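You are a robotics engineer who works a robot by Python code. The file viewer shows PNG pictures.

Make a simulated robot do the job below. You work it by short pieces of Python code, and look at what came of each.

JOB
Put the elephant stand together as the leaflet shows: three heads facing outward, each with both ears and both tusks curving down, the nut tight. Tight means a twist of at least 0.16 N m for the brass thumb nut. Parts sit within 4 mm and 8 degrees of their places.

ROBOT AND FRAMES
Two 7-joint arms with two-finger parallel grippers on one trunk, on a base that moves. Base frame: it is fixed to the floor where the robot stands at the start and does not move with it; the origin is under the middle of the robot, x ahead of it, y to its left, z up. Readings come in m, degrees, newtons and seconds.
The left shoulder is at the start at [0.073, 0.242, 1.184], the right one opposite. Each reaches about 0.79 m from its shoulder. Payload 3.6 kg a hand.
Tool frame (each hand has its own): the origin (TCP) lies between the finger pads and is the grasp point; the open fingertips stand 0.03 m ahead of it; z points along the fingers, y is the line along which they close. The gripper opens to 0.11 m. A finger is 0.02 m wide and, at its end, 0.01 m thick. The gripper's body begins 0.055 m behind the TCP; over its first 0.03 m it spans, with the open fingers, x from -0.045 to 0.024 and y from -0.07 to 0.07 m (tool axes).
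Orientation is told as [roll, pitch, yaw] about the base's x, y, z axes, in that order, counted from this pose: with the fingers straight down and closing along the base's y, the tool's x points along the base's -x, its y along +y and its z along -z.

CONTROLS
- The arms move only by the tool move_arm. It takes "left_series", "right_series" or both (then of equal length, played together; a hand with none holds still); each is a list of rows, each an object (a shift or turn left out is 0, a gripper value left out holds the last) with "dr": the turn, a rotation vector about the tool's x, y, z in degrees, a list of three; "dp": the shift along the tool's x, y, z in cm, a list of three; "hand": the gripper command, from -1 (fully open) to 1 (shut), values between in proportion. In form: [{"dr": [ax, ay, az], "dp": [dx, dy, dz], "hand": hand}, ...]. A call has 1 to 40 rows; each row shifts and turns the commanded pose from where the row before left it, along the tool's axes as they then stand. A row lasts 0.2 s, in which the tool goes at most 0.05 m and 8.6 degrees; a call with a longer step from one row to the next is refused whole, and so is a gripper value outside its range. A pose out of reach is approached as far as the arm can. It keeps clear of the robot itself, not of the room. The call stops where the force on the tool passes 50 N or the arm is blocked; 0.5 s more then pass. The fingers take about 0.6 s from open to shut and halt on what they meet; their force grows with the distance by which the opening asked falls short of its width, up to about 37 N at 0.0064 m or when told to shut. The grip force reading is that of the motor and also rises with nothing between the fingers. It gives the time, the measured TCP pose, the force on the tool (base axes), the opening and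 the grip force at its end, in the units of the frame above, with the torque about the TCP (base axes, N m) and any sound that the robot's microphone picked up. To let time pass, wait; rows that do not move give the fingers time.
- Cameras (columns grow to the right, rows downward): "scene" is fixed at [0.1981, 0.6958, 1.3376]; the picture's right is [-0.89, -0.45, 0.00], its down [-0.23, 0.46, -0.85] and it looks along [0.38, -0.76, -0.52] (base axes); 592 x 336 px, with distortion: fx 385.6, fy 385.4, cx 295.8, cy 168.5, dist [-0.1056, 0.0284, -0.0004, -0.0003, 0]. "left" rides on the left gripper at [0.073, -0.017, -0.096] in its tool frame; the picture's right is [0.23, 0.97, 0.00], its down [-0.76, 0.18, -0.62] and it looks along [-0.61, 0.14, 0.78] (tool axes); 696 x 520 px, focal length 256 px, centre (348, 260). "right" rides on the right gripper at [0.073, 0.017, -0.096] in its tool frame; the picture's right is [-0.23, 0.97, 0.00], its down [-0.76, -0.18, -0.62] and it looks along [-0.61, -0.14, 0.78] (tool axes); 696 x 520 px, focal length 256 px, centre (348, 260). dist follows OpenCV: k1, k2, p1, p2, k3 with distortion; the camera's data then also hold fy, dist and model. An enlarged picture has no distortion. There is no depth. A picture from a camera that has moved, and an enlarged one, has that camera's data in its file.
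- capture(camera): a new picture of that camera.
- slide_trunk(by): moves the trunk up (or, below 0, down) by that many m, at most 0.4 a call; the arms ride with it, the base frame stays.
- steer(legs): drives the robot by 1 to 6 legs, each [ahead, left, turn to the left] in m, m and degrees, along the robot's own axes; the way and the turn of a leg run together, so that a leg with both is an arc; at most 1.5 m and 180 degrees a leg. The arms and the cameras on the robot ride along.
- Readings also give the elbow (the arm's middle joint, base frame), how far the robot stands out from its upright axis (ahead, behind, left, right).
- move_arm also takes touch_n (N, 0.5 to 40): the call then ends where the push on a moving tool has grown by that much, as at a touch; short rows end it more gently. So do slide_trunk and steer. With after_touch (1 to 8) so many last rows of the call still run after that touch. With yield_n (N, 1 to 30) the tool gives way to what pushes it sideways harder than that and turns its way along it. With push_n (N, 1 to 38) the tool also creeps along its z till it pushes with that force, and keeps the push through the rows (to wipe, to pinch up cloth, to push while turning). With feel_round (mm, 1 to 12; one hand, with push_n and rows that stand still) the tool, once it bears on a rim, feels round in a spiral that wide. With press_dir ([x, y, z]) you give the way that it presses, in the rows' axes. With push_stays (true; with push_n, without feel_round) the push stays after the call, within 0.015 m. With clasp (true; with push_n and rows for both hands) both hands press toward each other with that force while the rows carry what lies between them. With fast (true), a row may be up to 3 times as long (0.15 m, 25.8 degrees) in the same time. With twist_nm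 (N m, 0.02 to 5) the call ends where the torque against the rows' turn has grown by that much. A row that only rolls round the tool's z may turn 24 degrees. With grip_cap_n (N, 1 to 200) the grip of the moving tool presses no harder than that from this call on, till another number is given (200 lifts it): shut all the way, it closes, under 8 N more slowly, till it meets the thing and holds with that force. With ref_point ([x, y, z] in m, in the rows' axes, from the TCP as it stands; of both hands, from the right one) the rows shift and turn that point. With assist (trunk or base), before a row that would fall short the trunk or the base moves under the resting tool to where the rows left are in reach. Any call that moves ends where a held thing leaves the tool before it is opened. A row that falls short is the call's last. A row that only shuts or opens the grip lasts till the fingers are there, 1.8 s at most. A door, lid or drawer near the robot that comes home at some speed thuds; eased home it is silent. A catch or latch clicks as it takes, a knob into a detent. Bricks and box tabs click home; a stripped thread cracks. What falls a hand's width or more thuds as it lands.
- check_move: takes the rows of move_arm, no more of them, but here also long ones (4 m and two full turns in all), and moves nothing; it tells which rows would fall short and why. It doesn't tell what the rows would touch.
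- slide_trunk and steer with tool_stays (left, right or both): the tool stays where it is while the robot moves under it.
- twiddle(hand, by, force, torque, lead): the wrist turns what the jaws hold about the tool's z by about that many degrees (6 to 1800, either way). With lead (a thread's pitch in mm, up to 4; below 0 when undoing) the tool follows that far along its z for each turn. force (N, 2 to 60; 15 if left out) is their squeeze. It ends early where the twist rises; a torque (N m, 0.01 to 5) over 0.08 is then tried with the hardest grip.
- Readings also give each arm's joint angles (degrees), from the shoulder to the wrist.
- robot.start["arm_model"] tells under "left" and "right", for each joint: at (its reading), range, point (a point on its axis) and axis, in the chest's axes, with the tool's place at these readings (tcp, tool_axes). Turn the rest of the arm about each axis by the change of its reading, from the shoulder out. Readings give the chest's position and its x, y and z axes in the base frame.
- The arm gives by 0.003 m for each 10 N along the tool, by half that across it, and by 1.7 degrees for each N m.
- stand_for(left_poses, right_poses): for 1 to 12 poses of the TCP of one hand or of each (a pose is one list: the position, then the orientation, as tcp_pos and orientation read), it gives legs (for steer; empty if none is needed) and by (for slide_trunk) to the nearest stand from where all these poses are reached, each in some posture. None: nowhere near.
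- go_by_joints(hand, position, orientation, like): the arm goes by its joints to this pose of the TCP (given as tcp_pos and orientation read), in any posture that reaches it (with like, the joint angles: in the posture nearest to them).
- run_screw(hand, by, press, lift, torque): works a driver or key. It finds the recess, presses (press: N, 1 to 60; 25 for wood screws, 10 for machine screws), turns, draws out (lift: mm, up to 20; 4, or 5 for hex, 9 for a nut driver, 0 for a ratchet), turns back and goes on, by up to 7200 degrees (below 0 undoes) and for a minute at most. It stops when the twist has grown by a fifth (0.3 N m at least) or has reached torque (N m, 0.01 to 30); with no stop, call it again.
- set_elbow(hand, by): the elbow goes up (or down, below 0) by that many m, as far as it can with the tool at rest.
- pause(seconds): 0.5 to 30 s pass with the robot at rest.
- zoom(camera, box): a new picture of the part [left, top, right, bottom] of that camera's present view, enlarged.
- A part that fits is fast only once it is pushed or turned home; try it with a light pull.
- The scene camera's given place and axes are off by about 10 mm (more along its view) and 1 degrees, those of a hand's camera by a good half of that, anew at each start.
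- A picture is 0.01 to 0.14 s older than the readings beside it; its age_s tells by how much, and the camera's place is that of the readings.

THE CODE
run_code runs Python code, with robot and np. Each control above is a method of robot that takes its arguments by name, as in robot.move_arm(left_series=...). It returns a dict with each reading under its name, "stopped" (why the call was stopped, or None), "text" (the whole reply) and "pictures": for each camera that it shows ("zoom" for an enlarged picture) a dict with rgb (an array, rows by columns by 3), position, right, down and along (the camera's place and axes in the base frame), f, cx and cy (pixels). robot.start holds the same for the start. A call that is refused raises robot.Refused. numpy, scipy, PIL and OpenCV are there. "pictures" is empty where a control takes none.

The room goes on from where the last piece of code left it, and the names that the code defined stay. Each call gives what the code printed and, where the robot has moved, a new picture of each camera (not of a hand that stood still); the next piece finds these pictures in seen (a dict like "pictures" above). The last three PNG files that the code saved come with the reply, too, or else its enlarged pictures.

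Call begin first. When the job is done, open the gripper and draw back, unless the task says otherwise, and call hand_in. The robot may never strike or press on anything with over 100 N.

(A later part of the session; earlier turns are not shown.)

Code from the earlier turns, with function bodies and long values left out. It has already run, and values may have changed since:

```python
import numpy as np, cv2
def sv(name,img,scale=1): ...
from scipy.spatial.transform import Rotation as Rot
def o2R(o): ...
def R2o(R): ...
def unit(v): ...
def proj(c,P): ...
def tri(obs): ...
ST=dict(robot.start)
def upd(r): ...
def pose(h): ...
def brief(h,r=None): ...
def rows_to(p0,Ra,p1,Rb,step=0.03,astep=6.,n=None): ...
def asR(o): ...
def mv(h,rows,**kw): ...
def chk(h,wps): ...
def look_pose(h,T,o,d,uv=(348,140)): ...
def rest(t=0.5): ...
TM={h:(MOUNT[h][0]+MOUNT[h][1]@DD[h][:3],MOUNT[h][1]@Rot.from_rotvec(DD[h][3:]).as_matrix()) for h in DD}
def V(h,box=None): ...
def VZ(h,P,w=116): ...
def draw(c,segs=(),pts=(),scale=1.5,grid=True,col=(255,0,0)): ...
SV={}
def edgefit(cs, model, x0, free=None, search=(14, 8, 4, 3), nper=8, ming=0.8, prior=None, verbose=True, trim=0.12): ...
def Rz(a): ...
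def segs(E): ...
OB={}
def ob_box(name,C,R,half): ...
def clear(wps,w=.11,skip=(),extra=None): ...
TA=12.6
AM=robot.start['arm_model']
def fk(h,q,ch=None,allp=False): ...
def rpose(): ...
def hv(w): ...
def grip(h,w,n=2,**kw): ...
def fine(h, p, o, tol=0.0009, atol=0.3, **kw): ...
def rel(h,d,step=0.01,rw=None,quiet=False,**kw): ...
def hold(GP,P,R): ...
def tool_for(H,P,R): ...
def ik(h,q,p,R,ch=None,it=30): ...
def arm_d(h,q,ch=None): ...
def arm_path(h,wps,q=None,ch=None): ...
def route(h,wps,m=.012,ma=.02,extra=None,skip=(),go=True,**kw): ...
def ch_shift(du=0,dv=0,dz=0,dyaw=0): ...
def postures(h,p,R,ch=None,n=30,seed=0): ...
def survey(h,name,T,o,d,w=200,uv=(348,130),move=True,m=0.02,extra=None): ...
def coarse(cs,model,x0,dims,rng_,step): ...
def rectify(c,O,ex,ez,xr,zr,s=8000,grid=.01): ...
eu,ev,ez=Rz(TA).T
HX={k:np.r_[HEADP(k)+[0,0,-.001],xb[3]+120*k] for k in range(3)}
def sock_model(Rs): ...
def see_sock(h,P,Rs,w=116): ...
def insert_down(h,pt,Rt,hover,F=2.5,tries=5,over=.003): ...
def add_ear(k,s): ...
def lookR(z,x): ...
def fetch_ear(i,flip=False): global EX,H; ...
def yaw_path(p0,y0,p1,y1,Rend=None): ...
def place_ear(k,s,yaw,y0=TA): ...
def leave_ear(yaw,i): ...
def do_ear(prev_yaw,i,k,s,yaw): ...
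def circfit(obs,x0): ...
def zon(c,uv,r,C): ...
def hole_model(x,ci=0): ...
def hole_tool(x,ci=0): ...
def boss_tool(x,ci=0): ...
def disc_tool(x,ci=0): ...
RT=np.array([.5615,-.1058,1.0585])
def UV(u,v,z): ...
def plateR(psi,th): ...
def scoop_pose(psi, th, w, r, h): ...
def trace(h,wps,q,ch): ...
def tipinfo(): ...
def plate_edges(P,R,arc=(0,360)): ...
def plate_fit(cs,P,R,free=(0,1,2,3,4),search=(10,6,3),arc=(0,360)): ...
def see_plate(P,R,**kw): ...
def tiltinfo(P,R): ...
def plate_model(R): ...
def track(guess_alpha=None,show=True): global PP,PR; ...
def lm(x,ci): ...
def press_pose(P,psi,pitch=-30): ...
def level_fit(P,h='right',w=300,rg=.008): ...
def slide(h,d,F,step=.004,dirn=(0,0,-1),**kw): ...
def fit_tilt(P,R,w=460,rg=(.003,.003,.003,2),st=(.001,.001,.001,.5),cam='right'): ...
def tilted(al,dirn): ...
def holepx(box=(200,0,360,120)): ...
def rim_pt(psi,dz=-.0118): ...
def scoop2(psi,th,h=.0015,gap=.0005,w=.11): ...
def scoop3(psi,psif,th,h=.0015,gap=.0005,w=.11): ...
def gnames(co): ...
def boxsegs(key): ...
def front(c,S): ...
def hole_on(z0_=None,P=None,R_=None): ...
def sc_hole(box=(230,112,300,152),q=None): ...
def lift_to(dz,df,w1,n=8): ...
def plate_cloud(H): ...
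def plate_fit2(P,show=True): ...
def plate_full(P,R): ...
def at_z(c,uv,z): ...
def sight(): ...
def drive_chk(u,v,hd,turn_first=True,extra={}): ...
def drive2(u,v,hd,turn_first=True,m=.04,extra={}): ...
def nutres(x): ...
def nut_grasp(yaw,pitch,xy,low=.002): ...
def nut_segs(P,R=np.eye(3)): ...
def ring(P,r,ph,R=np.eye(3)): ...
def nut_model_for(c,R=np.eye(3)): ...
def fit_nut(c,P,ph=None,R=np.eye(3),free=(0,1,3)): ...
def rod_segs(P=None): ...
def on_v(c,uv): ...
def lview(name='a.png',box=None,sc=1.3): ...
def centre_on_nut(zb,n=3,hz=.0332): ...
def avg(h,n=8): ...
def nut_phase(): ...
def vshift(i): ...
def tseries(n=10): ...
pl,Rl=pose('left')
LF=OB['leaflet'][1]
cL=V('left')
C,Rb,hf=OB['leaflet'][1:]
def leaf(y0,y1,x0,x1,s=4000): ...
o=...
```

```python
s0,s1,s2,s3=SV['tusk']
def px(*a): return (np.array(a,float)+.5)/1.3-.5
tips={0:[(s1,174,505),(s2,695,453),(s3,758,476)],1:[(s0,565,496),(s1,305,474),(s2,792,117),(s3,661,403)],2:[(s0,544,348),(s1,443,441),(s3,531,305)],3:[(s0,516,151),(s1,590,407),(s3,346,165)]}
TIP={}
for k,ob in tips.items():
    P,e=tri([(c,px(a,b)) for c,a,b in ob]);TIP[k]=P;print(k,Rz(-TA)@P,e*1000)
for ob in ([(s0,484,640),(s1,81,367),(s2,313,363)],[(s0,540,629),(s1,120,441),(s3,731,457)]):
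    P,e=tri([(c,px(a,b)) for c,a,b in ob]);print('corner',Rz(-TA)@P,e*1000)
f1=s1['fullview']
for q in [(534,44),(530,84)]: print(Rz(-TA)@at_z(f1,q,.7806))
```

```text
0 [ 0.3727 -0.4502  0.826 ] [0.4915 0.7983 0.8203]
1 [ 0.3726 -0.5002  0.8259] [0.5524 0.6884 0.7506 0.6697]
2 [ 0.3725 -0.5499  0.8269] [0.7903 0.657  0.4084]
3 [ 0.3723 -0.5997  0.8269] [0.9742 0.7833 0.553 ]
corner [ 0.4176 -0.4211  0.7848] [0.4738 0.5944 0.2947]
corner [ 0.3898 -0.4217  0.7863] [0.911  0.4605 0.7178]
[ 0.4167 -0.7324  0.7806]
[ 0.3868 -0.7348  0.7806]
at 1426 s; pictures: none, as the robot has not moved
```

```python
RTK=np.stack([ez,np.cross(-eu*-1,ez)*1,eu],1)   # x = out along the peg, z = opposite to the curve
RTK[:,1]=np.cross(RTK[:,2],RTK[:,0]);print(RTK,np.linalg.det(RTK))
def tusk_line(sh,n=12):
    L0,Rc,A,r0,r1,pw=sh;s=np.linspace(0,1,n);L=L0+Rc*np.radians(A);th=np.clip(s*L-L0,0,None)/Rc
    C=np.c_[np.minimum(s*L,L0)+Rc*np.sin(th),0*s,-Rc*(1-np.cos(th))];T=np.c_[np.cos(th),0*s,-np.sin(th)]
    return C,T,r0+(r1-r0)*s**pw
def tusk_sil(P,R,sh,cam,n=12,i0=0):
    C,T,r=tusk_line(sh,n);C=P+C@R.T;T=T@R.T;E=[]
    N=np.cross(T,C-cam);sn=np.linalg.norm(N,axis=1)/np.linalg.norm(C-cam,axis=1);N/=np.linalg.norm(N,axis=1)[:,None]
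    for sg in(1,-1):
        Q=C+sg*N*r[:,None]
        E+=[(Q[i],Q[i+1],C[i],0) for i in range(i0,n-1)]
    return E
SH=np.array([.002,.041,73,.0062,.0018,1.5])
def TKP(k): return UV(.4037,-.4502-.05*k,.7855)
views=[s1,s2,s0];ks=[(0,1,2,3,4),(0,1),(1,2,3)]
def tm(x,ci):
    E=[]
    for k in ks[ci]: E+=tusk_sil(TKP(k)+x[6+3*ci:9+3*ci],RTK,x[:6],views[ci]['position'])
    return E
x0=np.r_[SH,np.zeros(9)]
xt=edgefit(views,tm,x0,nper=2,trim=.25,search=(10,6,4,3),prior=lambda x:list(x[6:]*1500)+[(x[0]-.002)*300]+list((x[2:3]-73)*1.))
print(xt[:6],xt[6:]*1000)
for ci in (0,1): sv(f't{ci}.png',draw({**views[ci],'rgb':np.clip(views[ci]['rgb']*1.4,0,255).astype(np.uint8)},segs(tm(xt,ci)),scale=1.4,grid=False))
```

```text
[[ 0.      0.2181  0.9759]
 [ 0.     -0.9759  0.2181]
 [ 1.      0.      0.    ]] 1.0
edgefit n 373 med 0.65 p90 1.8
[ 0.0012  0.0392 73.0198  0.0064  0.0014  1.9397] [-0.9248 -0.0547  0.9794  0.0902  0.861  -0.2198  0.1465  1.4608 -0.0164]
at 1426 s; pictures: t0.png, t1.png
```

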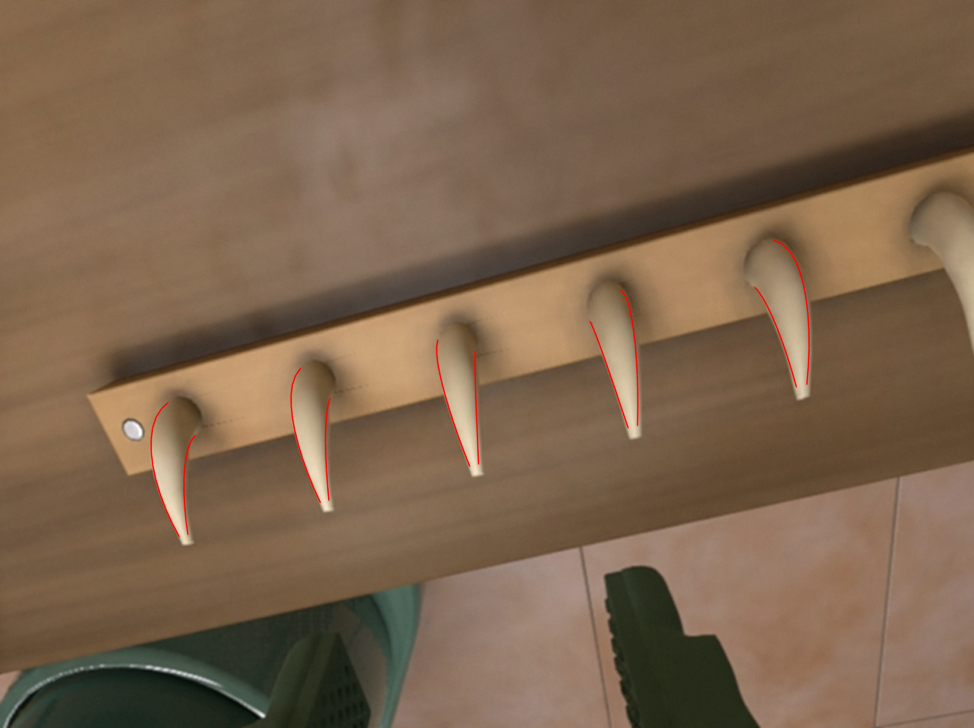

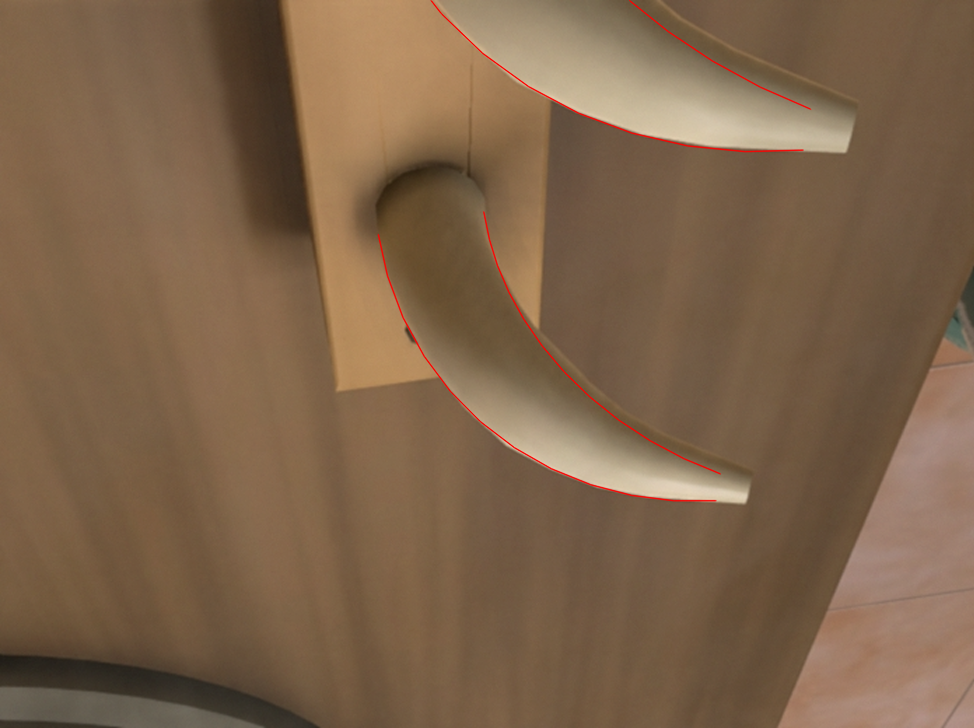

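```python
def SOCK(k,s):
    R=Rz(HX[k][3]);return HX[k][:3]+R@[.0275,s*.0176,-.0407],R
def tusk_tool(P,R,beta,t0=.003,dz=.004):
    b=np.radians(beta);z=np.array([-np.cos(b),0,-np.sin(b)]);x=np.array([-np.sin(b),0,np.cos(b)]);Rt=R@np.stack([x,np.cross(z,x),z],1)
    tip=P+R@[t0+.01*np.sin(b),0,-dz];return tip-Rt[:,2]*.03,Rt
def best_post(h,p,R,ch,n=10):
    ps=postures(h,p,R,ch,n=n)
    if not ps: return None
    a=max(ps,key=lambda a:min(a[0]*400,a[3]));return (round(a[0],3),a[1],a[2].round(0).astype(int).tolist(),round(a[3]))
x,y,hh=rpose();ru=Rz(-TA)@[x,y,0]
def CH(u,v,hd,dz=0): 
    x,y,hh=rpose();ru=Rz(-TA)@[x,y,0];return ch_shift(u-ru[0],v-ru[1],dz,TA+hd-hh)
import time;t_=time.time()
for beta in (10,25):
  print('beta',beta)
  for h,k,sts in (('right',0,[(-.1,-.1,0),(-.15,-.2,0),(-.05,.0,0)]),('right',1,[(.07,-.2,0),(.07,-.2,20),(.07,-.3,20)]),('left',2,[(.07,-.15,0),(.07,-.1,-20),(.07,0,-20),(.07,-.05,-35)])):
    p,R=tusk_tool(*SOCK(k,1),beta)
    for st in sts: print(h,k,st,best_post(h,p,R,CH(*st),8))
print(time.time()-t_)
```

```text
beta 10
right 0 (-0.1, -0.1, 0) (0.171, 'H0', [33, 27, -79, 94, -23, -87, -53], 50)
right 0 (-0.15, -0.2, 0) (0.171, 'H0', [43, 8, -85, 72, -17, -87, -50], 31)
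right 0 (-0.05, 0.0, 0) (0.171, 'H0', [20, 44, -70, 107, 102, 79, 83], 37)
right 1 (0.07, -0.2, 0) None
right 1 (0.07, -0.2, 20) (0.125, 'ears', [58, 39, -105, 28, -137, -119, 86], 26)
right 1 (0.07, -0.3, 20) (0.121, 'ears', [40, 26, -31, 37, -99, 115, -151], 21)
left 2 (0.07, -0.15, 0) None
left 2 (0.07, -0.1, -20) None
left 2 (0.07, 0, -20) None
left 2 (0.07, -0.05, -35) (0.043, 'leaflet', [40, 37, -50, 45, -73, 104, -149], 23)
beta 25
right 0 (-0.1, -0.1, 0) (0.157, 'H0', [36, 29, -76, 102, -1, -89, -65], 42)
right 0 (-0.15, -0.2, 0) (0.157, 'H0', [44, 10, -78, 81, 1, -87, -65], 33)
right 0 (-0.05, 0.0, 0) (0.157, 'H0', [47, 50, -96, 116, 1, -90, -46], 28)
right 1 (0.07, -0.2, 0) None
right 1 (0.07, -0.2, 20) (0.138, 'H1', [31, 39, -23, 55, -110, 115, -144], 28)
right 1 (0.07, -0.3, 20) (0.154, 'H1', [36, 32, -31, 58, -103, 101, -130], 42)
left 2 (0.07, -0.15, 0) None
left 2 (0.07, -0.1, -20) (0.078, 'leaflet', [49, 24, -45, 42, -105, 111, -144], 28)
left 2 (0.07, 0, -20) None
left 2 (0.07, -0.05, -35) (0.078, 'leaflet', [27, 27, -8, 64, -126, 116, -135], 37)
4.138389587402344
at 1426 s; pictures: none, as the robot has not moved
```

```python
SH=np.array([.0012,.041,74,.0064,.0018,1.9])
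def TKP(k): return UV(.4037,-.4498-.05*k,.7856)
ob_box('tusks',UV(.4037,-.575,.7736),Rz(TA),[.0142,.155,.012])
for k in range(6): ob_box(f'K{k}',TKP(k)+RTK@[.021,0,-.013],RTK,[.022,.0065,.02])
for beta in (20,25):
  for k in (5,2):
    p,R=tusk_tool(TKP(k),RTK,beta)
    print(beta,k,R2o(R),clear([(p+ez*.07,R),(p,R)],.03,skip=(f'K{k}',)))
    route('right',[(UV(.42,-.58,1.0),[0,0,TA+120]),(p+ez*.07,R),(p,R)],go=False,skip=(f'K{k}',))
for h,k,st in (('right',0,(.03,0,-35)),('right',0,(.0,-.05,-25)),('right',0,(-.03,-.1,-15))):
    p,R=tusk_tool(*SOCK(k,1),25);print(st,best_post(h,p,R,CH(*st)),best_post('left',np.r_[RT[:2],1.074],o2R([0,0,TA+100]),CH(*st)))
for k in range(3):
    for s in (1,-1):
        p,R=tusk_tool(*SOCK(k,s),25);print(k,s,clear([(p,R)],.022,skip=(f'H{k}',)))
```

```text
20 5 [   0.   -20.  -167.4] {'tusks': 0.003, 'K4': 0.014, 'table': 0.029, 'ears': 0.044}
{'tusks': 0.003, 'K4': 0.003, 'table': 0.029, 'ears': 0.044} ({'cab': 0.097, 'K5': 0.137, 'K4': 0.142}, array([  60.,   55., -103.,   52., -104.,   78.,  -26.]), np.float64(0.0)) every row is in reach
20 2 [   0.   -20.  -167.4] {'tusks': 0.003, 'K1': 0.013, 'K3': 0.014, 'table': 0.029}
{'tusks': 0.003, 'K1': 0.003, 'K3': 0.003, 'table': 0.029} ({'K2': 0.137, 'K1': 0.142, 'K3': 0.142}, array([  62.,   52., -104.,   78., -115.,   78.,    4.]), np.float64(0.0)) every row is in reach
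25 5 [   0.   -25.  -167.4] {'tusks': 0.003, 'K4': 0.014, 'table': 0.029, 'ears': 0.032}
{'tusks': 0.003, 'K4': 0.003, 'table': 0.029, 'ears': 0.032} ({'cab': 0.097, 'ears': 0.129, 'K5': 0.138}, array([  60.,   50., -104.,   43., -104.,   86.,  -33.]), np.float64(0.0)) every row is in reach
25 2 [   0.   -25.  -167.4] {'tusks': 0.003, 'K1': 0.013, 'K3': 0.014, 'table': 0.029}
{'tusks': 0.003, 'K1': 0.003, 'K3': 0.003, 'table': 0.029} ({'ears': 0.129, 'K2': 0.138, 'K1': 0.143}, array([  63.,   49., -105.,   72., -112.,   84.,   -2.]), np.float64(0.0)) every row is in reach
(0.03, 0, -35) (0.158, 'H0', [42, 24, -90, 105, -7, -65, -81], 39) (0.152, 'nut', [99, 18, -108, 74, -107, 90, -17], 39)
(0.0, -0.05, -25) (0.158, 'H0', [35, 22, -83, 105, -8, -75, -79], 39) (0.152, 'nut', [103, 8, -118, 64, -93, 84, -29], 29)
(-0.03, -0.1, -15) (0.157, 'H0', [30, 19, -77, 103, -8, -83, -77], 41) (0.152, 'nut', [100, -2, -118, 48, -91, 88, -45], 21)
0 1 {'T0': 0.015, 'E01': 0.027, 'S0': 0.028, 'E0-1': 0.038}
0 -1 {'T0': 0.015, 'E0-1': 0.026, 'S0': 0.028, 'E01': 0.038}
1 1 {'T1': 0.015, 'E11': 0.026, 'S1': 0.028, 'E1-1': 0.038}
1 -1 {'T1': 0.015, 'E1-1': 0.026, 'S1': 0.028, 'E11': 0.038}
2 1 {'T2': 0.016, 'E21': 0.026, 'S2': 0.028, 'E2-1': 0.038}
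2 -1 {'T2': 0.016, 'E2-1': 0.026, 'S2': 0.028, 'leaflet': 0.037}
at 1426 s; pictures: scene
```

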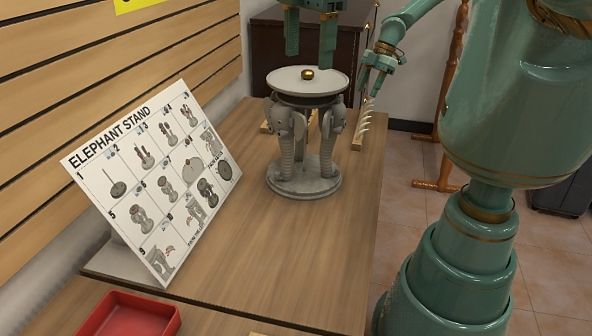

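```python
def cam_pose(h,T,Cp,roll,uv=(348,130)):
    t,Rm=TM[h];vt=Rm@unit([(uv[0]-348)/255.5,(uv[1]-260)/255.5,1]);d=unit(np.array(T)-Cp)
    a=unit(np.array([1.,0,0])-vt*vt[0]);up=unit(ez-d*d[2]);up=Rot.from_rotvec(d*np.radians(roll)).as_matrix()@up
    R=np.stack([d,up,np.cross(d,up)],1)@np.stack([vt,a,np.cross(vt,a)],1).T
    return Cp-R@t,R
def other_ob(h):
    o='left' if h=='right' else 'right';p,R=pose(o);ob_box('other',p+R@[.025,0,-.105],R,[.075,.072,.135])
def observe(h,T,Cp,rolls=(0,45,-45,90,-90,135,-135,180),via=[],m=.025,go=True,uv=(348,130)):
    other_ob(h);best=[]
    for rl in rolls:
        p,R=cam_pose(h,T,np.array(Cp),rl,uv)
        for mid in ([],[((pose(h)[0]+p)/2+ez*.08,Rot.from_matrix([pose(h)[1],R]).mean().as_matrix())]):
            w=list(via)+mid+[(p,R)];cl=clear([pose(h)]+w,ST[h+'_gripper_width']);ac=arm_path(h,w);lo,hi=np.array(AM[h]['range']).T
            mg=min((ac[1]-lo).min(),(hi-ac[1]).min());sc=min(min(cl.values()),min(ac[0].values()),mg/400)
            if ac[2]<.002 and min(cl.values())>=m and min(ac[0].values())>=m and 'every row' in chk(h,w): best.append((sc,rl,w,cl,ac));break
    best.sort(key=lambda a:-a[0]);print([(round(b[0],3),b[1]) for b in best])
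    try:
        if not best: raise Exception('no viewpoint')
        if go: route(h,best[0][2],m=m)
    finally: OB.pop('other',None)
    return best
PA,RA=SOCK(0,1);PAm=(SOCK(0,1)[0]+SOCK(0,-1)[0])/2
route('right',[(UV(.42,-.58,1.0),[0,0,TA+120])])
b=observe('left',PAm,PAm-RA[:,1]*.25+ez*.02,via=[(UV(.45,.06,1.1),[0,30,TA+90])])
rest(.5);zA=VZ('left',PAm,150)
sv('a.png',rectify(zA,PAm,RA[:,0],ez,(-.05,.04),(-.04,.06),s=8000))
```

```text
right at [ 0.5382 -0.4744  0.9995] [0.4, 0.3, 132.7] q [79.4, 79.6, -97.4, 113.3, -126.2, 85.6, 70.2] arm cab 0.248 hand {'K2': 0.065, 'K3': 0.065, 'K1': 0.075, 'K4': 0.085}
[(0.065, -90), (0.054, -45), (0.031, -135), (np.float64(0.015), 0)]
left at [0.3956 0.0154 0.9617] [83.6, 0.4, -163.2] q [45.5, 54.8, -94.0, 102.5, -6.6, 39.8, -64.4] arm table 0.177 hand {'E0-1': 0.065, 'plate': 0.075, 'H0': 0.084, 'S0': 0.088}
at 1434 s; pictures: scene, right, left, a.png
```

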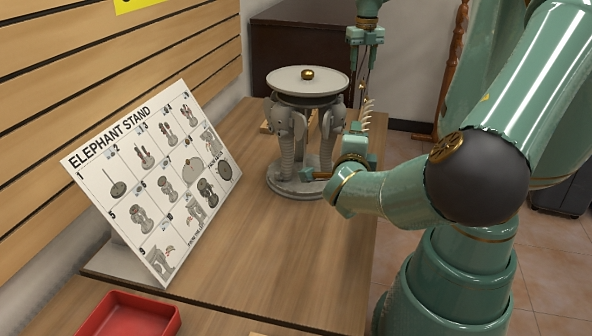

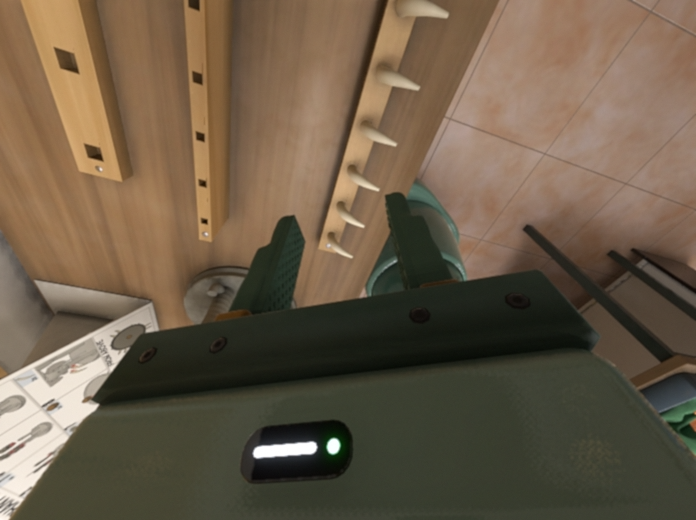

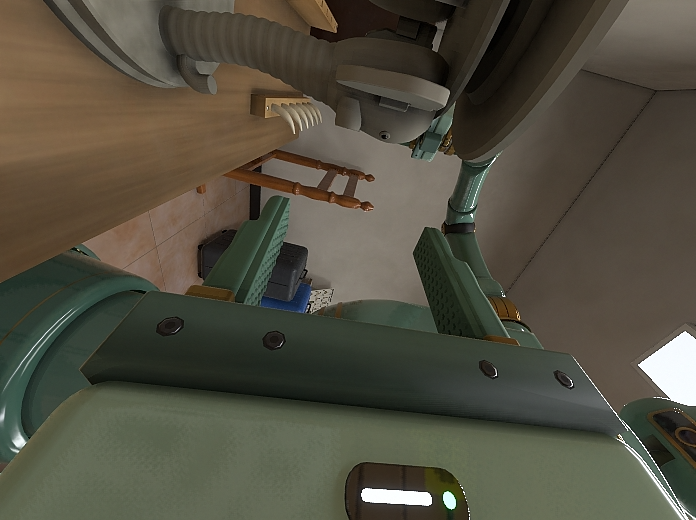

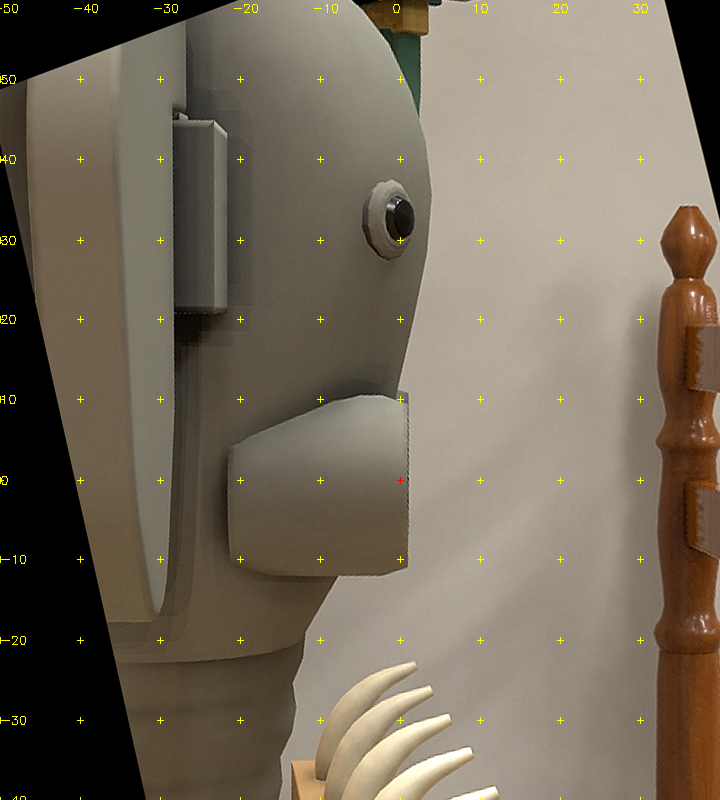

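```python
def SOCK(k,s):
    R=Rz(HX[k][3]);return HX[k][:3]+R@[.0283,s*.0176,-.0409],R
def fit_tusk(c,P,R,free=(0,1,2),rg=.003,i0=1):
    def m(x,ci):
        return tusk_sil(P+R@x[:3],R@Rot.from_rotvec(np.radians(x[3:6])).as_matrix(),SH,c['position'],i0=i0)
    x=np.zeros(6)
    if rg: x,s=coarse([c],m,x,(1,2),(rg,rg),(.0005,.0005))
    x=edgefit([c],m,x,free=list(free),nper=3,trim=.2,search=(6,4,3),prior=lambda x:[x[0]*1500],verbose=False)
    return x,draw({**c,'rgb':np.clip(c['rgb']*1.3,0,255).astype(np.uint8)},segs(m(x,0)),scale=1,grid=False)
def pick_pre(h,k,via=[]):
    P=TKP(k);p,R=tusk_tool(P,RTK,25,t0=.0035)
    grip(h,.03,grip_cap_n=200)
    route(h,via+[(p+ez*.065,R)],m=.012);route(h,[(p+ez*.02,R)],m=.008,skip=(f'K{k}',),step=.01,touch_n=4)
    fine(h,p+ez*.008,R,tol=.0008);rest(.5)
    c=VZ(h,P+RTK@[.018,0,-.008],150);x,im=fit_tusk(c,P,RTK);print('tusk offset',(x[:3]*1000).round(1))
    P2=P+RTK@np.r_[0,x[1:3]];p2,_=tusk_tool(P2,RTK,25,t0=.0035);d=p2-c['tcp'][0];print('d',(d*1000).round(1))
    rel(h,d,step=.003,quiet=True);rest(.5)
    c=VZ(h,P+RTK@[.018,0,-.008],150);x,im2=fit_tusk(c,P,RTK);pp,RR=c['tcp'];H_=hold((pp,RR),P+RTK@np.r_[0,x[1:3]],RTK);print('tusk in tool',(H_[0]*1000).round(1),'nominal',(hold((p,R),P,RTK)[0]*1000).round(1),ST[h+'_wrist_force'])
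    return H_,np.hstack([im,im2])
HT,im=pick_pre('right',5);sv('k.png',im)
```

```text
right p [ 0.5378 -0.4736  0.9987] o [0.4, 0.3, 132.6] F [0.9, 0.1, 0.0] T [-0.01, 0.0, 0.03] w 0.0304 g 0.1 stop: None
right at [ 0.5553 -0.5929  0.8827] [-0.3, -25.0, -167.3] q [73.0, 60.2, -111.2, 61.8, -106.5, 90.4, -27.5] arm cab 0.099 hand {'K5': 0.027, 'K4': 0.031, 'K3': 0.066, 'tusks': 0.068}
right at [ 0.5543 -0.5944  0.8431] [-0.1, -24.9, -167.3] q [66.1, 54.9, -109.5, 52.6, -102.8, 85.7, -29.3] arm cab 0.097 hand {'K4': 0.013, 'tusks': 0.023, 'table': 0.049, 'ears': 0.051}
fine err mm [-0.5208 -0.0301  0.2725] deg [0.09 0.26 0.  ]
tusk offset [1.3 1.2 1. ]
d [ 0.8 -0.9 -7.8]
tusk in tool [ 7.4 -0.4 34.7] nominal [ 6.9 -0.  35.3] [0.0, 0.0, -0.8]
at 1445 s; pictures: scene, right, k.png
```

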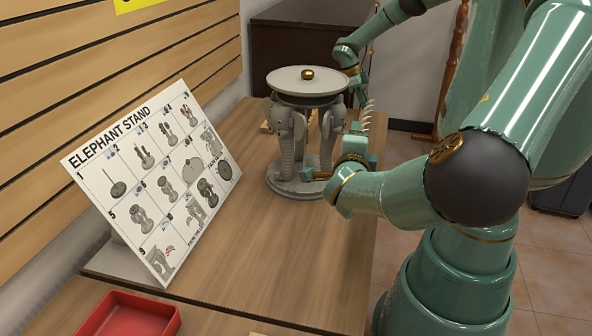

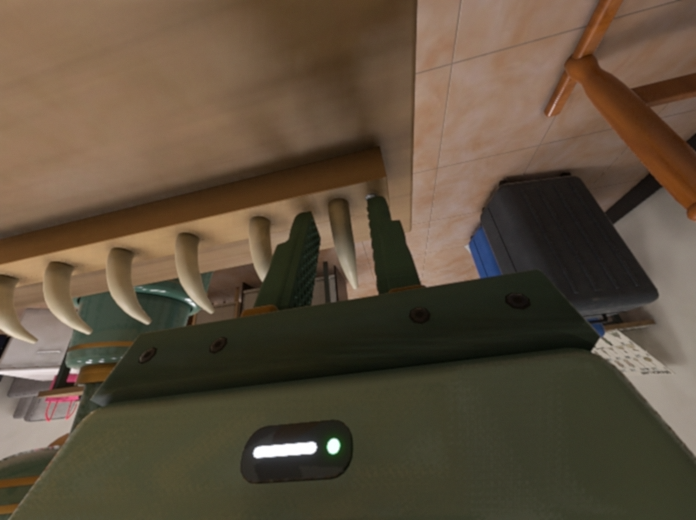

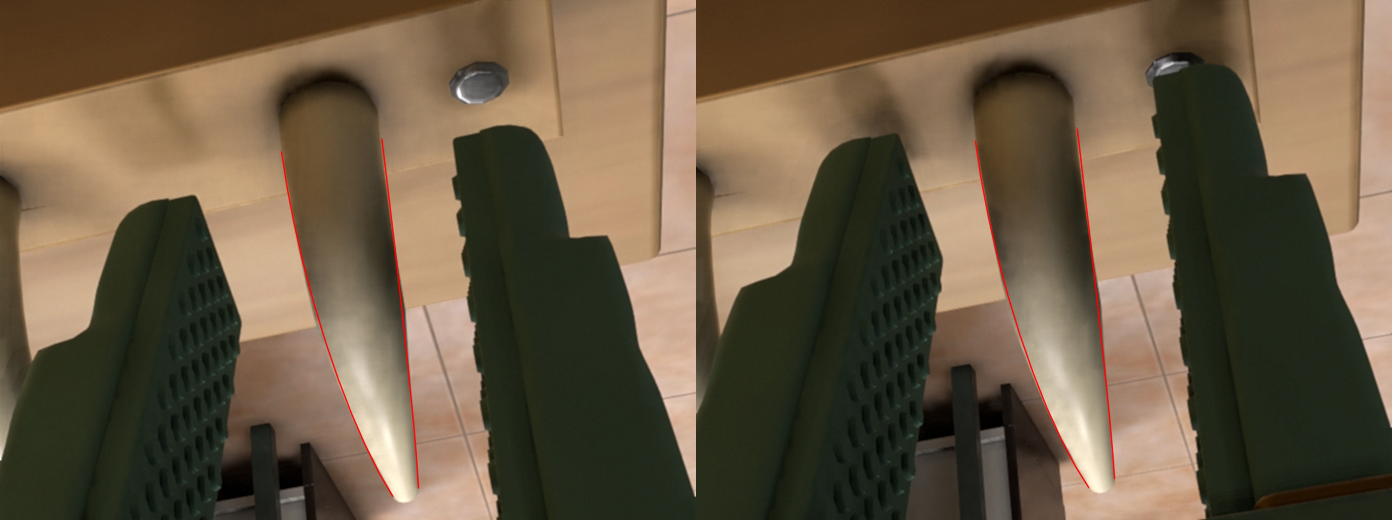

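```python
BK={'right':(290,140,400,300),'left':(296,140,406,300)}
def pick_close(h,k,F=200):
    mv(h,[{'hand':hv(.018)},{},{}]);mv(h,[{'hand':1},{},{}],grip_cap_n=8);mv(h,[{'hand':1},{},{}],grip_cap_n=F);rest(.5);brief(h)
    a=V(h,BK[h]);rel(h,[0,0,.004],step=.001,touch_n=12);rel(h,[0,0,.026],step=.003,touch_n=12);rest(.5);b=V(h,BK[h])
    OB.pop(f'K{k}',None);return a,b
ka,kb=pick_close('right',5)
sv('k.png',np.clip(np.hstack([ka['rgb'],kb['rgb']])*1.4,0,255).astype(np.uint8))
```

```text
right p [ 0.5574 -0.594   0.8191] o [0.0, -25.2, -167.4] F [0.4, -0.5, 1.6] T [0.02, 0.01, -0.01] w 0.0117 g 34.7 stop: None
right p [ 0.5563 -0.5935  0.8237] o [0.0, -25.2, -167.5] F [-0.7, 2.0, -0.2] T [0.05, 0.0, -0.03] w 0.0117 g 34.4 stop: None
right p [ 0.5555 -0.5933  0.8495] o [0.0, -25.2, -167.6] F [-0.9, 0.4, 0.6] T [0.03, 0.04, -0.01] w 0.0117 g 34.9 stop: None
at 1452 s; pictures: scene, right, k.png
```

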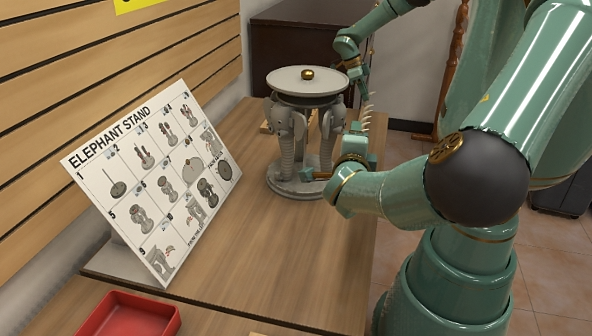

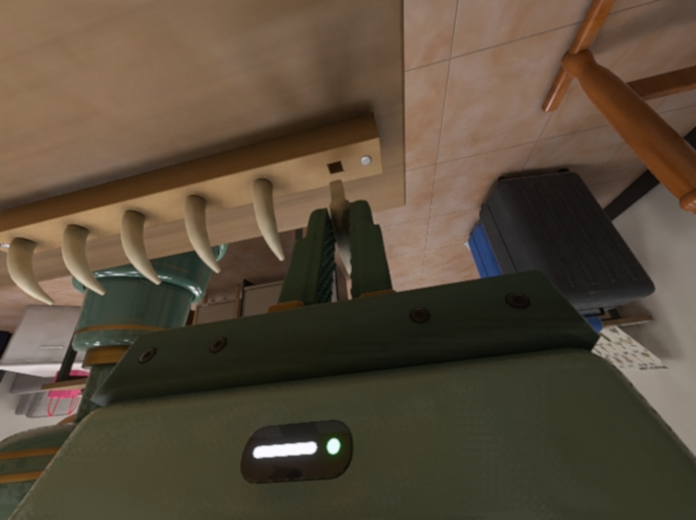

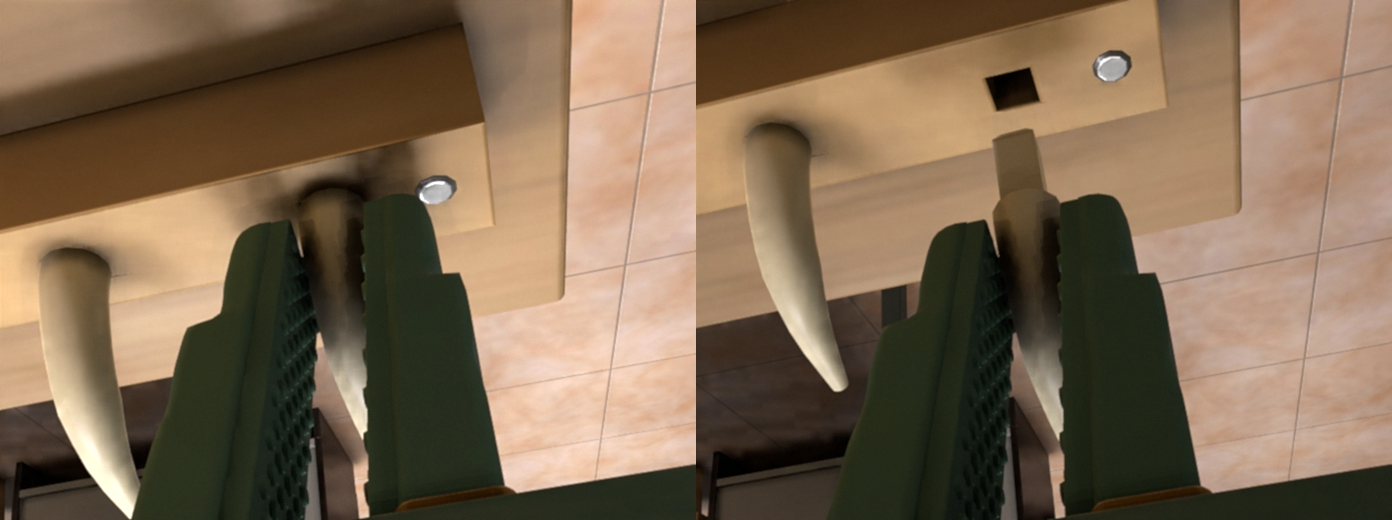

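```python
def tusk_cloud(H):
    C,T,r=tusk_line(SH,14);C=np.vstack([np.c_[np.linspace(-.017,0,5),np.zeros((5,2))],C]);r=np.r_[np.full(5,.005),r]
    P=np.vstack([C+r[:,None]*np.array(d) for d in ([0,1,0],[0,-1,0],[0,0,1],[0,0,-1])]);return H[0]+P@H[1].T
tc=tusk_cloud(HT)
p,R=pose('right')
route('right',[(p+ez*.06,R),(UV(.42,-.55,1.06),[0,20,TA+180])],extra=tc)
pl,Rl=pose('left')
route('left',[(pl+ev*.05+ez*.05,Rl),(UV(.44,.08,1.18),[0,30,TA+100])])
print(ST['left_joint angles'],drive_chk(0,-.05,TA-25,True),drive_chk(0,-.05,TA-25,False))
```

```text
right at [ 0.5293 -0.4465  1.0615] [0.0, 20.2, -167.1] q [86.5, 90.9, -98.1, 133.2, -136.7, 76.3, 25.7] arm plate 0.287 hand {'tusks': 0.012, 'K4': 0.024, 'table': 0.038, 'ears': 0.059}
left at [0.41   0.175  1.1788] [-0.6, 30.3, 112.5] q [105.9, 77.5, -96.7, 125.5, -91.1, 79.3, -56.8] arm shelf 0.277 hand {'E0-1': 0.066, 'plate': 0.075, 'H0': 0.083, 'S0': 0.088}
[105.9, 77.5, -96.7, 125.5, -91.1, 79.3, -56.8] {'lhand plate': 0.103, 'lhand nut': 0.122, 'lhand rod': 0.136, 'lhand disc': 0.143} {'rhand plate': 0.139, 'rhand E01': 0.144, 'rhand E1-1': 0.146, 'lhand plate': 0.163}
at 1459 s; pictures: scene, right, left
```

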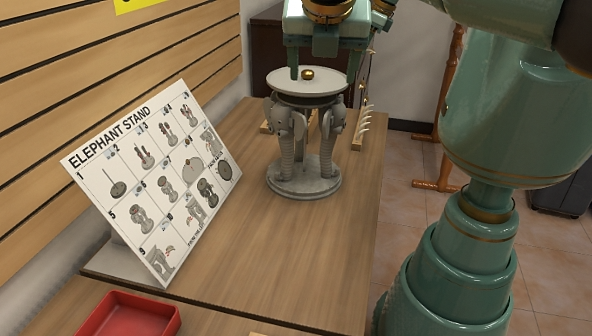

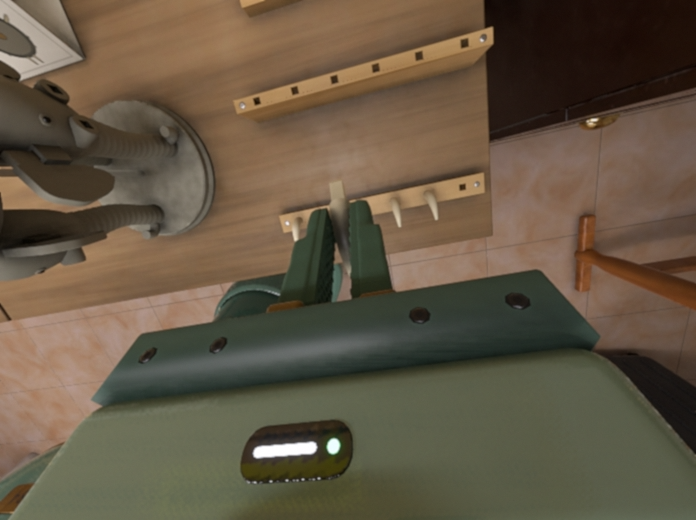

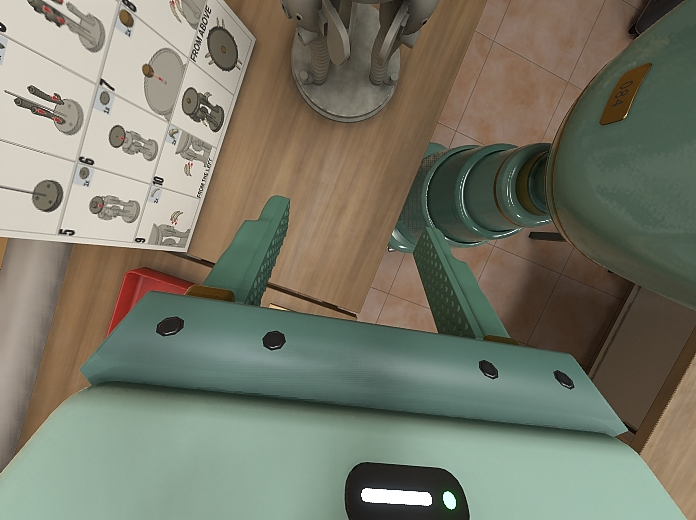

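```python
c=V('left')
for q,z in [((530,236),0),((590,370),0),((630,290),0),((640,425),.75),((696,335),.75)]: print(q,(Rz(-TA)@at_z(c,q,z)).round(2))
c=V('right')
for q,z in [((588,215),0),((584,290),0),((610,355),0)]: print(q,(Rz(-TA)@at_z(c,q,z)).round(2))
print(ST['stands out'])
```

```text
(530, 236) [-0.61 -0.28  0.  ]
(590, 370) [-1.36  0.31  0.  ]
(630, 290) [-1.35 -0.22  0.  ]
(640, 425) [-0.54  0.27  0.75]
(696, 335) [-0.56 -0.01  0.75]
(588, 215) [ 0.09 -1.46  0.  ]
(584, 290) [-0.28 -1.47  0.  ]
(610, 355) [-0.67 -1.62  0.  ]
[0.423, 0.311, 0.607, 0.62]
at 1459 s; pictures: none, as the robot has not moved
```

```python
drive2(0,-.05,TA-25,turn_first=False,extra={'right':tc})
rest(.5);print(Rz(-TA)@pose('right')[0],ST['right_orientation'],Rz(-TA)@pose('left')[0])
P,R=SOCK(0,-1);pI,RI=tool_for(HT,P,R);print(pI,R2o(RI))
out=R[:,0]
wI=[(UV(.30,-.40,1.03),[0,45,TA+170]),(pI+out*.06,RI)]
other_ob('right');route('right',wI,extra=tc,go=False);OB.pop('other')
```

```text
{'rhand plate': 0.139, 'rhand E1-1': 0.141, 'rhand E01': 0.143, 'lhand plate': 0.163}
robot 0.0085 -0.0443 -12.6 uv [-0.0014 -0.0451] None [0.424, 0.304, 0.606, 0.62]
[ 0.1619 -0.5442  1.0606] [0.0, 19.9, 168.3] [0.4443 0.0208 1.1779]
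[ 0.4277 -0.1028  0.9417] [  -0.0042   64.7515 -173.7885]
{'H0': 0.038, 'T0': 0.055, 'S0': 0.065, 'E0-1': 0.068} ({'plate': 0.306, 'E01': 0.327, 'H0': 0.327}, array([  91.,   67., -115.,  139., -164.,   61.,   66.]), np.float64(0.3527)) right hand would fall short: row 2, 3, 4, 5, 6 (row 2: joint 5 at its end (1 is at the shoulder); short by 0.012 m and 2.0 degrees; another posture of the arm reaches the last pose; with assist the robot looks for a place from which the rows are in reach)
at 1462 s; pictures: scene, right, left
```

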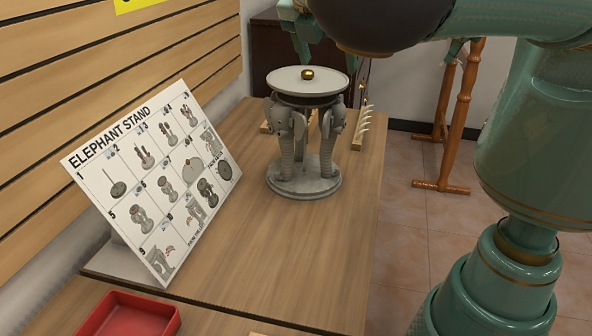

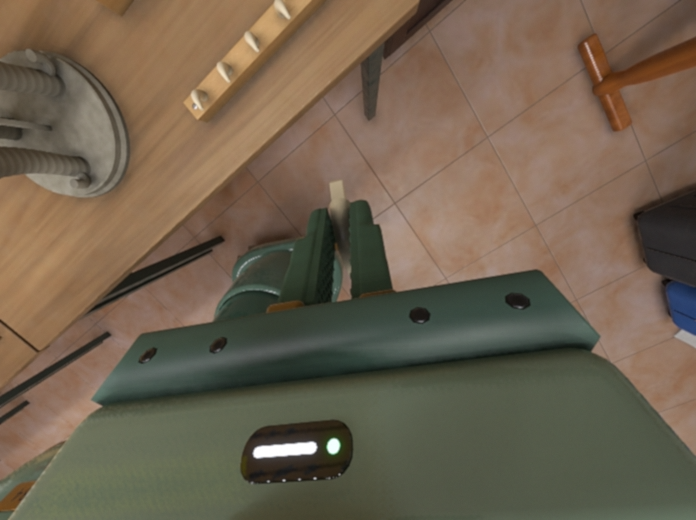

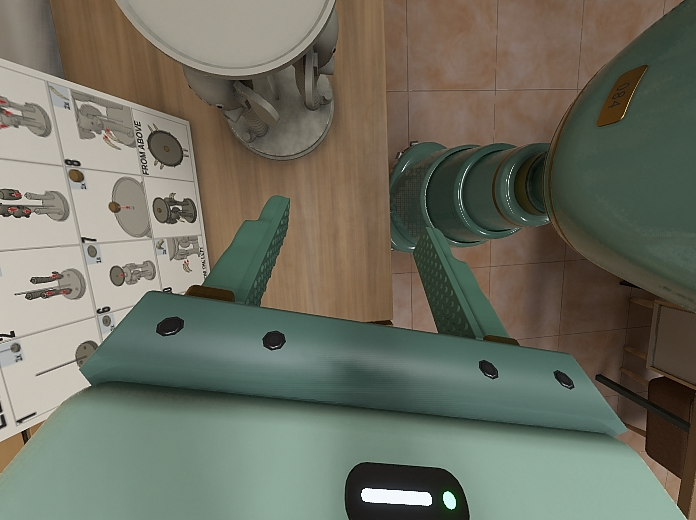

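```python
def jmove(h,p,o,like,extra=None,m=.06,go=True):
    R=asR(o);q1,e=ik(h,like,np.array(p,float),R,it=80);q0=np.array(ST[h+'_joint angles']);assert e<1e-3,e
    Q=[q0+s*(q1-q0) for s in np.linspace(0,1,14)];W=[fk(h,q) for q in Q]
    other_ob(h);cl=clear(W,ST[h+'_gripper_width'],extra=extra);OB.pop('other')
    ad={}
    for q in Q:
        for k,v in arm_d(h,q).items(): ad[k]=min(ad.get(k,9),v)
    k=min(ad,key=ad.get);print('q1',q1.round(0),cl,'arm',k,round(ad[k],3))
    if not go: return q1
    if min(cl.values())<m or ad[k]<m: raise Exception('jmove refused')
    r=upd(robot.go_by_joints(hand=h,position=[float(a) for a in p],orientation=[float(a) for a in R2o(R)],like=[float(a) for a in q1]));brief(h);print(ST[h+'_joint angles']);return r
QA=[35,22,-83,105,-8,-75,-79]
pF=UV(.26,-.42,1.02)
jmove('right',pF,RI,QA,extra=tc)
other_ob('right');route('right',[(pI+out*.06,RI)],extra=tc,go=False);OB.pop('other')
```

```text
q1 [ 31.  70. -74. 135. -11. -55. -78.] {'plate': 0.143, 'E01': 0.158, 'H0': 0.169, 'E1-1': 0.174} arm plate 0.33
Traceback (most recent call last):
  File "code210", line 14, in <module>
    jmove('right',pF,RI,QA,extra=tc)
    ~~~~~^^^^^^^^^^^^^^^^^^^^^^^^^^^
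  File "code210", line 11, in jmove
    r=upd(robot.go_by_joints(hand=h,position=[float(a) for a in p],orientation=[float(a) for a in R2o(R)],like=[float(a) for a in q1]));brief(h);print(ST[h+'_joint angles']);return r
          ~~~~~~~~~~~~~~~~~~^^^^^^^^^^^^^^^^^^^^^^^^^^^^^^^^^^^^^^^^^^^^^^^^^^^^^^^^^^^^^^^^^^^^^^^^^^^^^^^^^^^^^^^^^^^^^^^^^^^^^^^^^^
Refused: it found no way there; nothing moved
at 1462 s; pictures: scene
```

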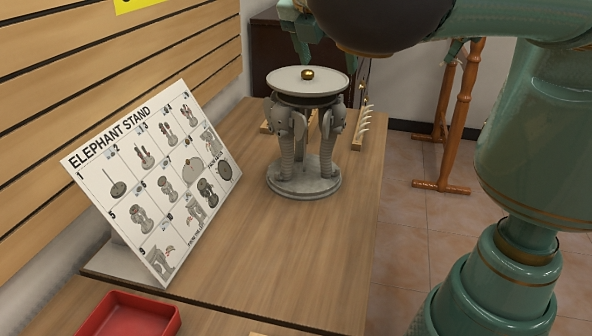

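```python
def jpath(h,q1,n=12):
    q0=np.array(ST[h+'_joint angles']);return [fk(h,q0+s*(np.array(q1)-q0)) for s in np.linspace(0,1,n+1)[1:]]
pF=UV(.29,-.38,1.0)
q1=jmove('right',pF,RI,QA,extra=tc,go=False)
W=jpath('right',q1)
print([(Rz(-TA)@w[0]).round(2).tolist() for w in W])
print(chk('right',W),arm_path('right',W),chk('right',W+[(pI+out*.06,RI)]))
```

```text
q1 [ 34.  59. -78. 131.  -8. -63. -79.] {'plate': 0.106, 'E01': 0.116, 'E1-1': 0.134, 'H0': 0.138} arm plate 0.285
[[0.18, -0.5, 1.05], [0.2, -0.45, 1.05], [0.22, -0.41, 1.06], [0.23, -0.38, 1.07], [0.25, -0.35, 1.08], [0.27, -0.34, 1.09], [0.28, -0.33, 1.1], [0.3, -0.34, 1.1], [0.31, -0.35, 1.09], [0.31, -0.36, 1.06], [0.3, -0.37, 1.03], [0.29, -0.38, 1.0]]
every row is in reach ({'plate': 0.285, 'H0': 0.288, 'E01': 0.296}, array([  59.,   58., -107.,  131.,   -9.,  -70.,  -62.]), np.float64(0.0001)) every row is in reach
at 1462 s; pictures: scene
```

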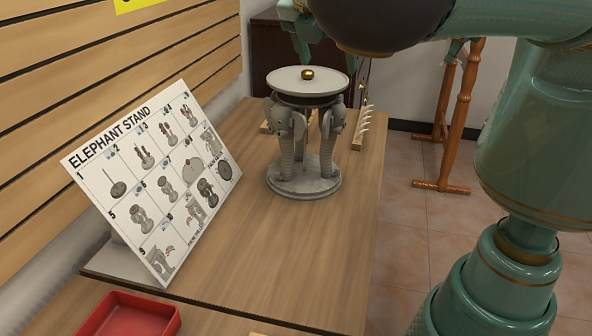

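```python
def follow(h,W,extra=None,m=.04):
    other_ob(h);cl=clear([pose(h)]+W,ST[h+'_gripper_width'],extra=extra);OB.pop('other');t=chk(h,W);ac=arm_path(h,W)
    if min(cl.values())<m or 'every row' not in t or min(ac[0].values())<m: raise Exception(f'follow refused {cl} {t[:200]} {ac}')
    p0,Ra=pose(h);rows=[]
    for p,o in W: Rb=asR(o);rows+=rows_to(p0,Ra,np.array(p),Rb,.03,7);p0,Ra=np.array(p),Rb
    while rows:
        r=mv(h,rows[:40]);rows=rows[40:]
        if r['stopped']: raise Exception(r['stopped'])
    p,R=pose(h);print(h,'followed; err',(p-p0).round(3),round(np.degrees(Rot.from_matrix(R.T@Ra).magnitude()),1),ST[h+'_joint angles'])
follow('right',W,tc)
route('right',[(pI+out*.06,RI)],extra=tc)
PAm=(SOCK(0,1)[0]+SOCK(0,-1)[0])/2
b=observe('left',PAm+out*.015,PAm-RA[:,1]*.22+out*.03+ez*.005,via=[(UV(.44,.05,1.1),[0,30,TA+90])],rolls=(-90,-45,-135,0,-110,-70))
```

```text
right followed; err [-0.001 -0.    -0.001] 0.3 [56.6, 59.0, -104.5, 130.9, -9.0, -69.6, -63.4]
right at [ 0.3688 -0.111   0.9434] [-0.6, 64.7, -174.5] q [41.6, 20.7, -99.8, 112.5, -2.3, -94.4, -62.3] arm H0 0.218 hand {'H0': 0.038, 'T0': 0.055, 'S0': 0.066, 'E0-1': 0.068}
[]
Traceback (most recent call last):
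  File "code212", line 13, in <module>
    b=observe('left',PAm+out*.015,PAm-RA[:,1]*.22+out*.03+ez*.005,via=[(UV(.44,.05,1.1),[0,30,TA+90])],rolls=(-90,-45,-135,0,-110,-70))
  File "code204", line 18, in observe
    if not best: raise Exception('no viewpoint')
                 ^^^^^^^^^^^^^^^^^^^^^^^^^^^^^^^
Exception: no viewpoint
at 1469 s; pictures: scene, right
```

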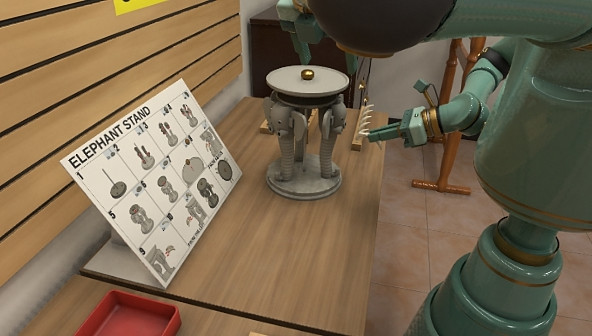

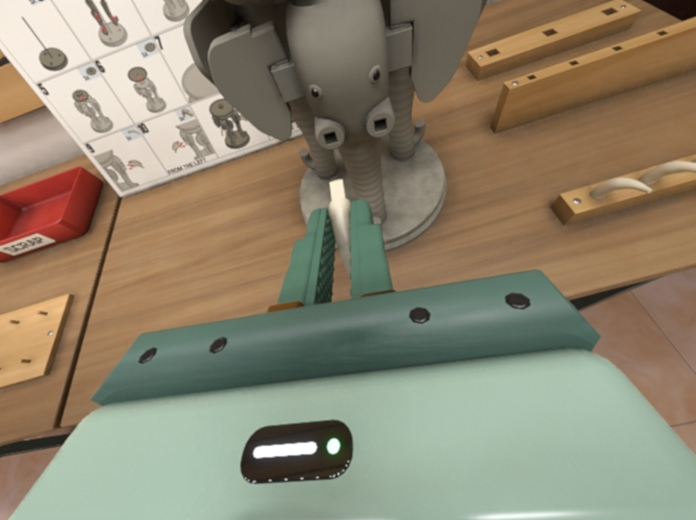

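```python
other_ob('left')
for d in (.22,.28):
  for rl in (-90,-45,0,-135):
    p,R=cam_pose('left',PAm+out*.015,PAm-RA[:,1]*d+out*.03+ez*.005,rl)
    w=[(UV(.44,.06,1.1),[0,30,TA+90]),(p,R)];print(d,rl,end=' ');route('left',w,go=False)
OB.pop('other')
```

```text
0.22 -90 {'other': -0.014, 'H0': 0.072, 'E0-1': 0.074, 'plate': 0.08} ({'shelf': 0.148, 'table': 0.158, 'other': 0.158}, array([  7.,  49., -54., 107.,  11.,  21., -81.]), np.float64(0.0002)) every row is in reach
0.22 -45 {'other': -0.015, 'E0-1': 0.05, 'H0': 0.066, 'table': 0.075} ({'table': 0.089, 'shelf': 0.147, 'other': 0.16}, array([   6.,   40.,  -53.,   90.,   -6.,   43., -124.]), np.float64(0.0001)) every row is in reach
0.22 0 {'other': -0.003, 'E0-1': 0.023, 'table': 0.035, 'E21': 0.047} ({'table': 0.048, 'shelf': 0.145, 'other': 0.17}, array([  13.,   32.,  -50.,   68.,  -27.,   66., -163.]), np.float64(0.0002)) every row is in reach
0.22 -135 {'other': -0.011, 'E0-1': 0.03, 'plate': 0.036, 'H0': 0.052} ({'shelf': 0.157, 'other': 0.16, 'E0-1': 0.191}, array([ 25.,  57., -67., 113.,  14.,  12., -24.]), np.float64(0.0)) every row is in reach
0.28 -90 {'other': 0.047, 'E0-1': 0.101, 'plate': 0.114, 'H0': 0.123} ({'shelf': 0.145, 'table': 0.158, 'spindle': 0.204}, array([  22.,   63.,  -78.,  108.,   32.,   38., -104.]), np.float64(0.0002)) every row is in reach
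0.28 -45 {'other': 0.046, 'table': 0.075, 'E0-1': 0.088, 'E21': 0.1} ({'table': 0.089, 'shelf': 0.144, 'spindle': 0.177}, array([  13.,   52.,  -67.,   90.,    8.,   55., -138.]), np.float64(0.0002)) every row is in reach
0.28 0 {'table': 0.034, 'other': 0.049, 'E0-1': 0.071, 'E21': 0.073} ({'table': 0.047, 'shelf': 0.143, 'spindle': 0.168}, array([  16.,   41.,  -60.,   68.,  -17.,   74., -172.]), np.float64(0.0001)) every row is in reach
0.28 -135 {'other': 0.05, 'E0-1': 0.067, 'plate': 0.078, 'E21': 0.079} ({'shelf': 0.149, 'table': 0.213, 'other': 0.221}, array([ 37.,  68., -85., 113.,  29.,  27., -42.]), np.float64(0.0)) every row is in reach
at 1469 s; pictures: scene
```

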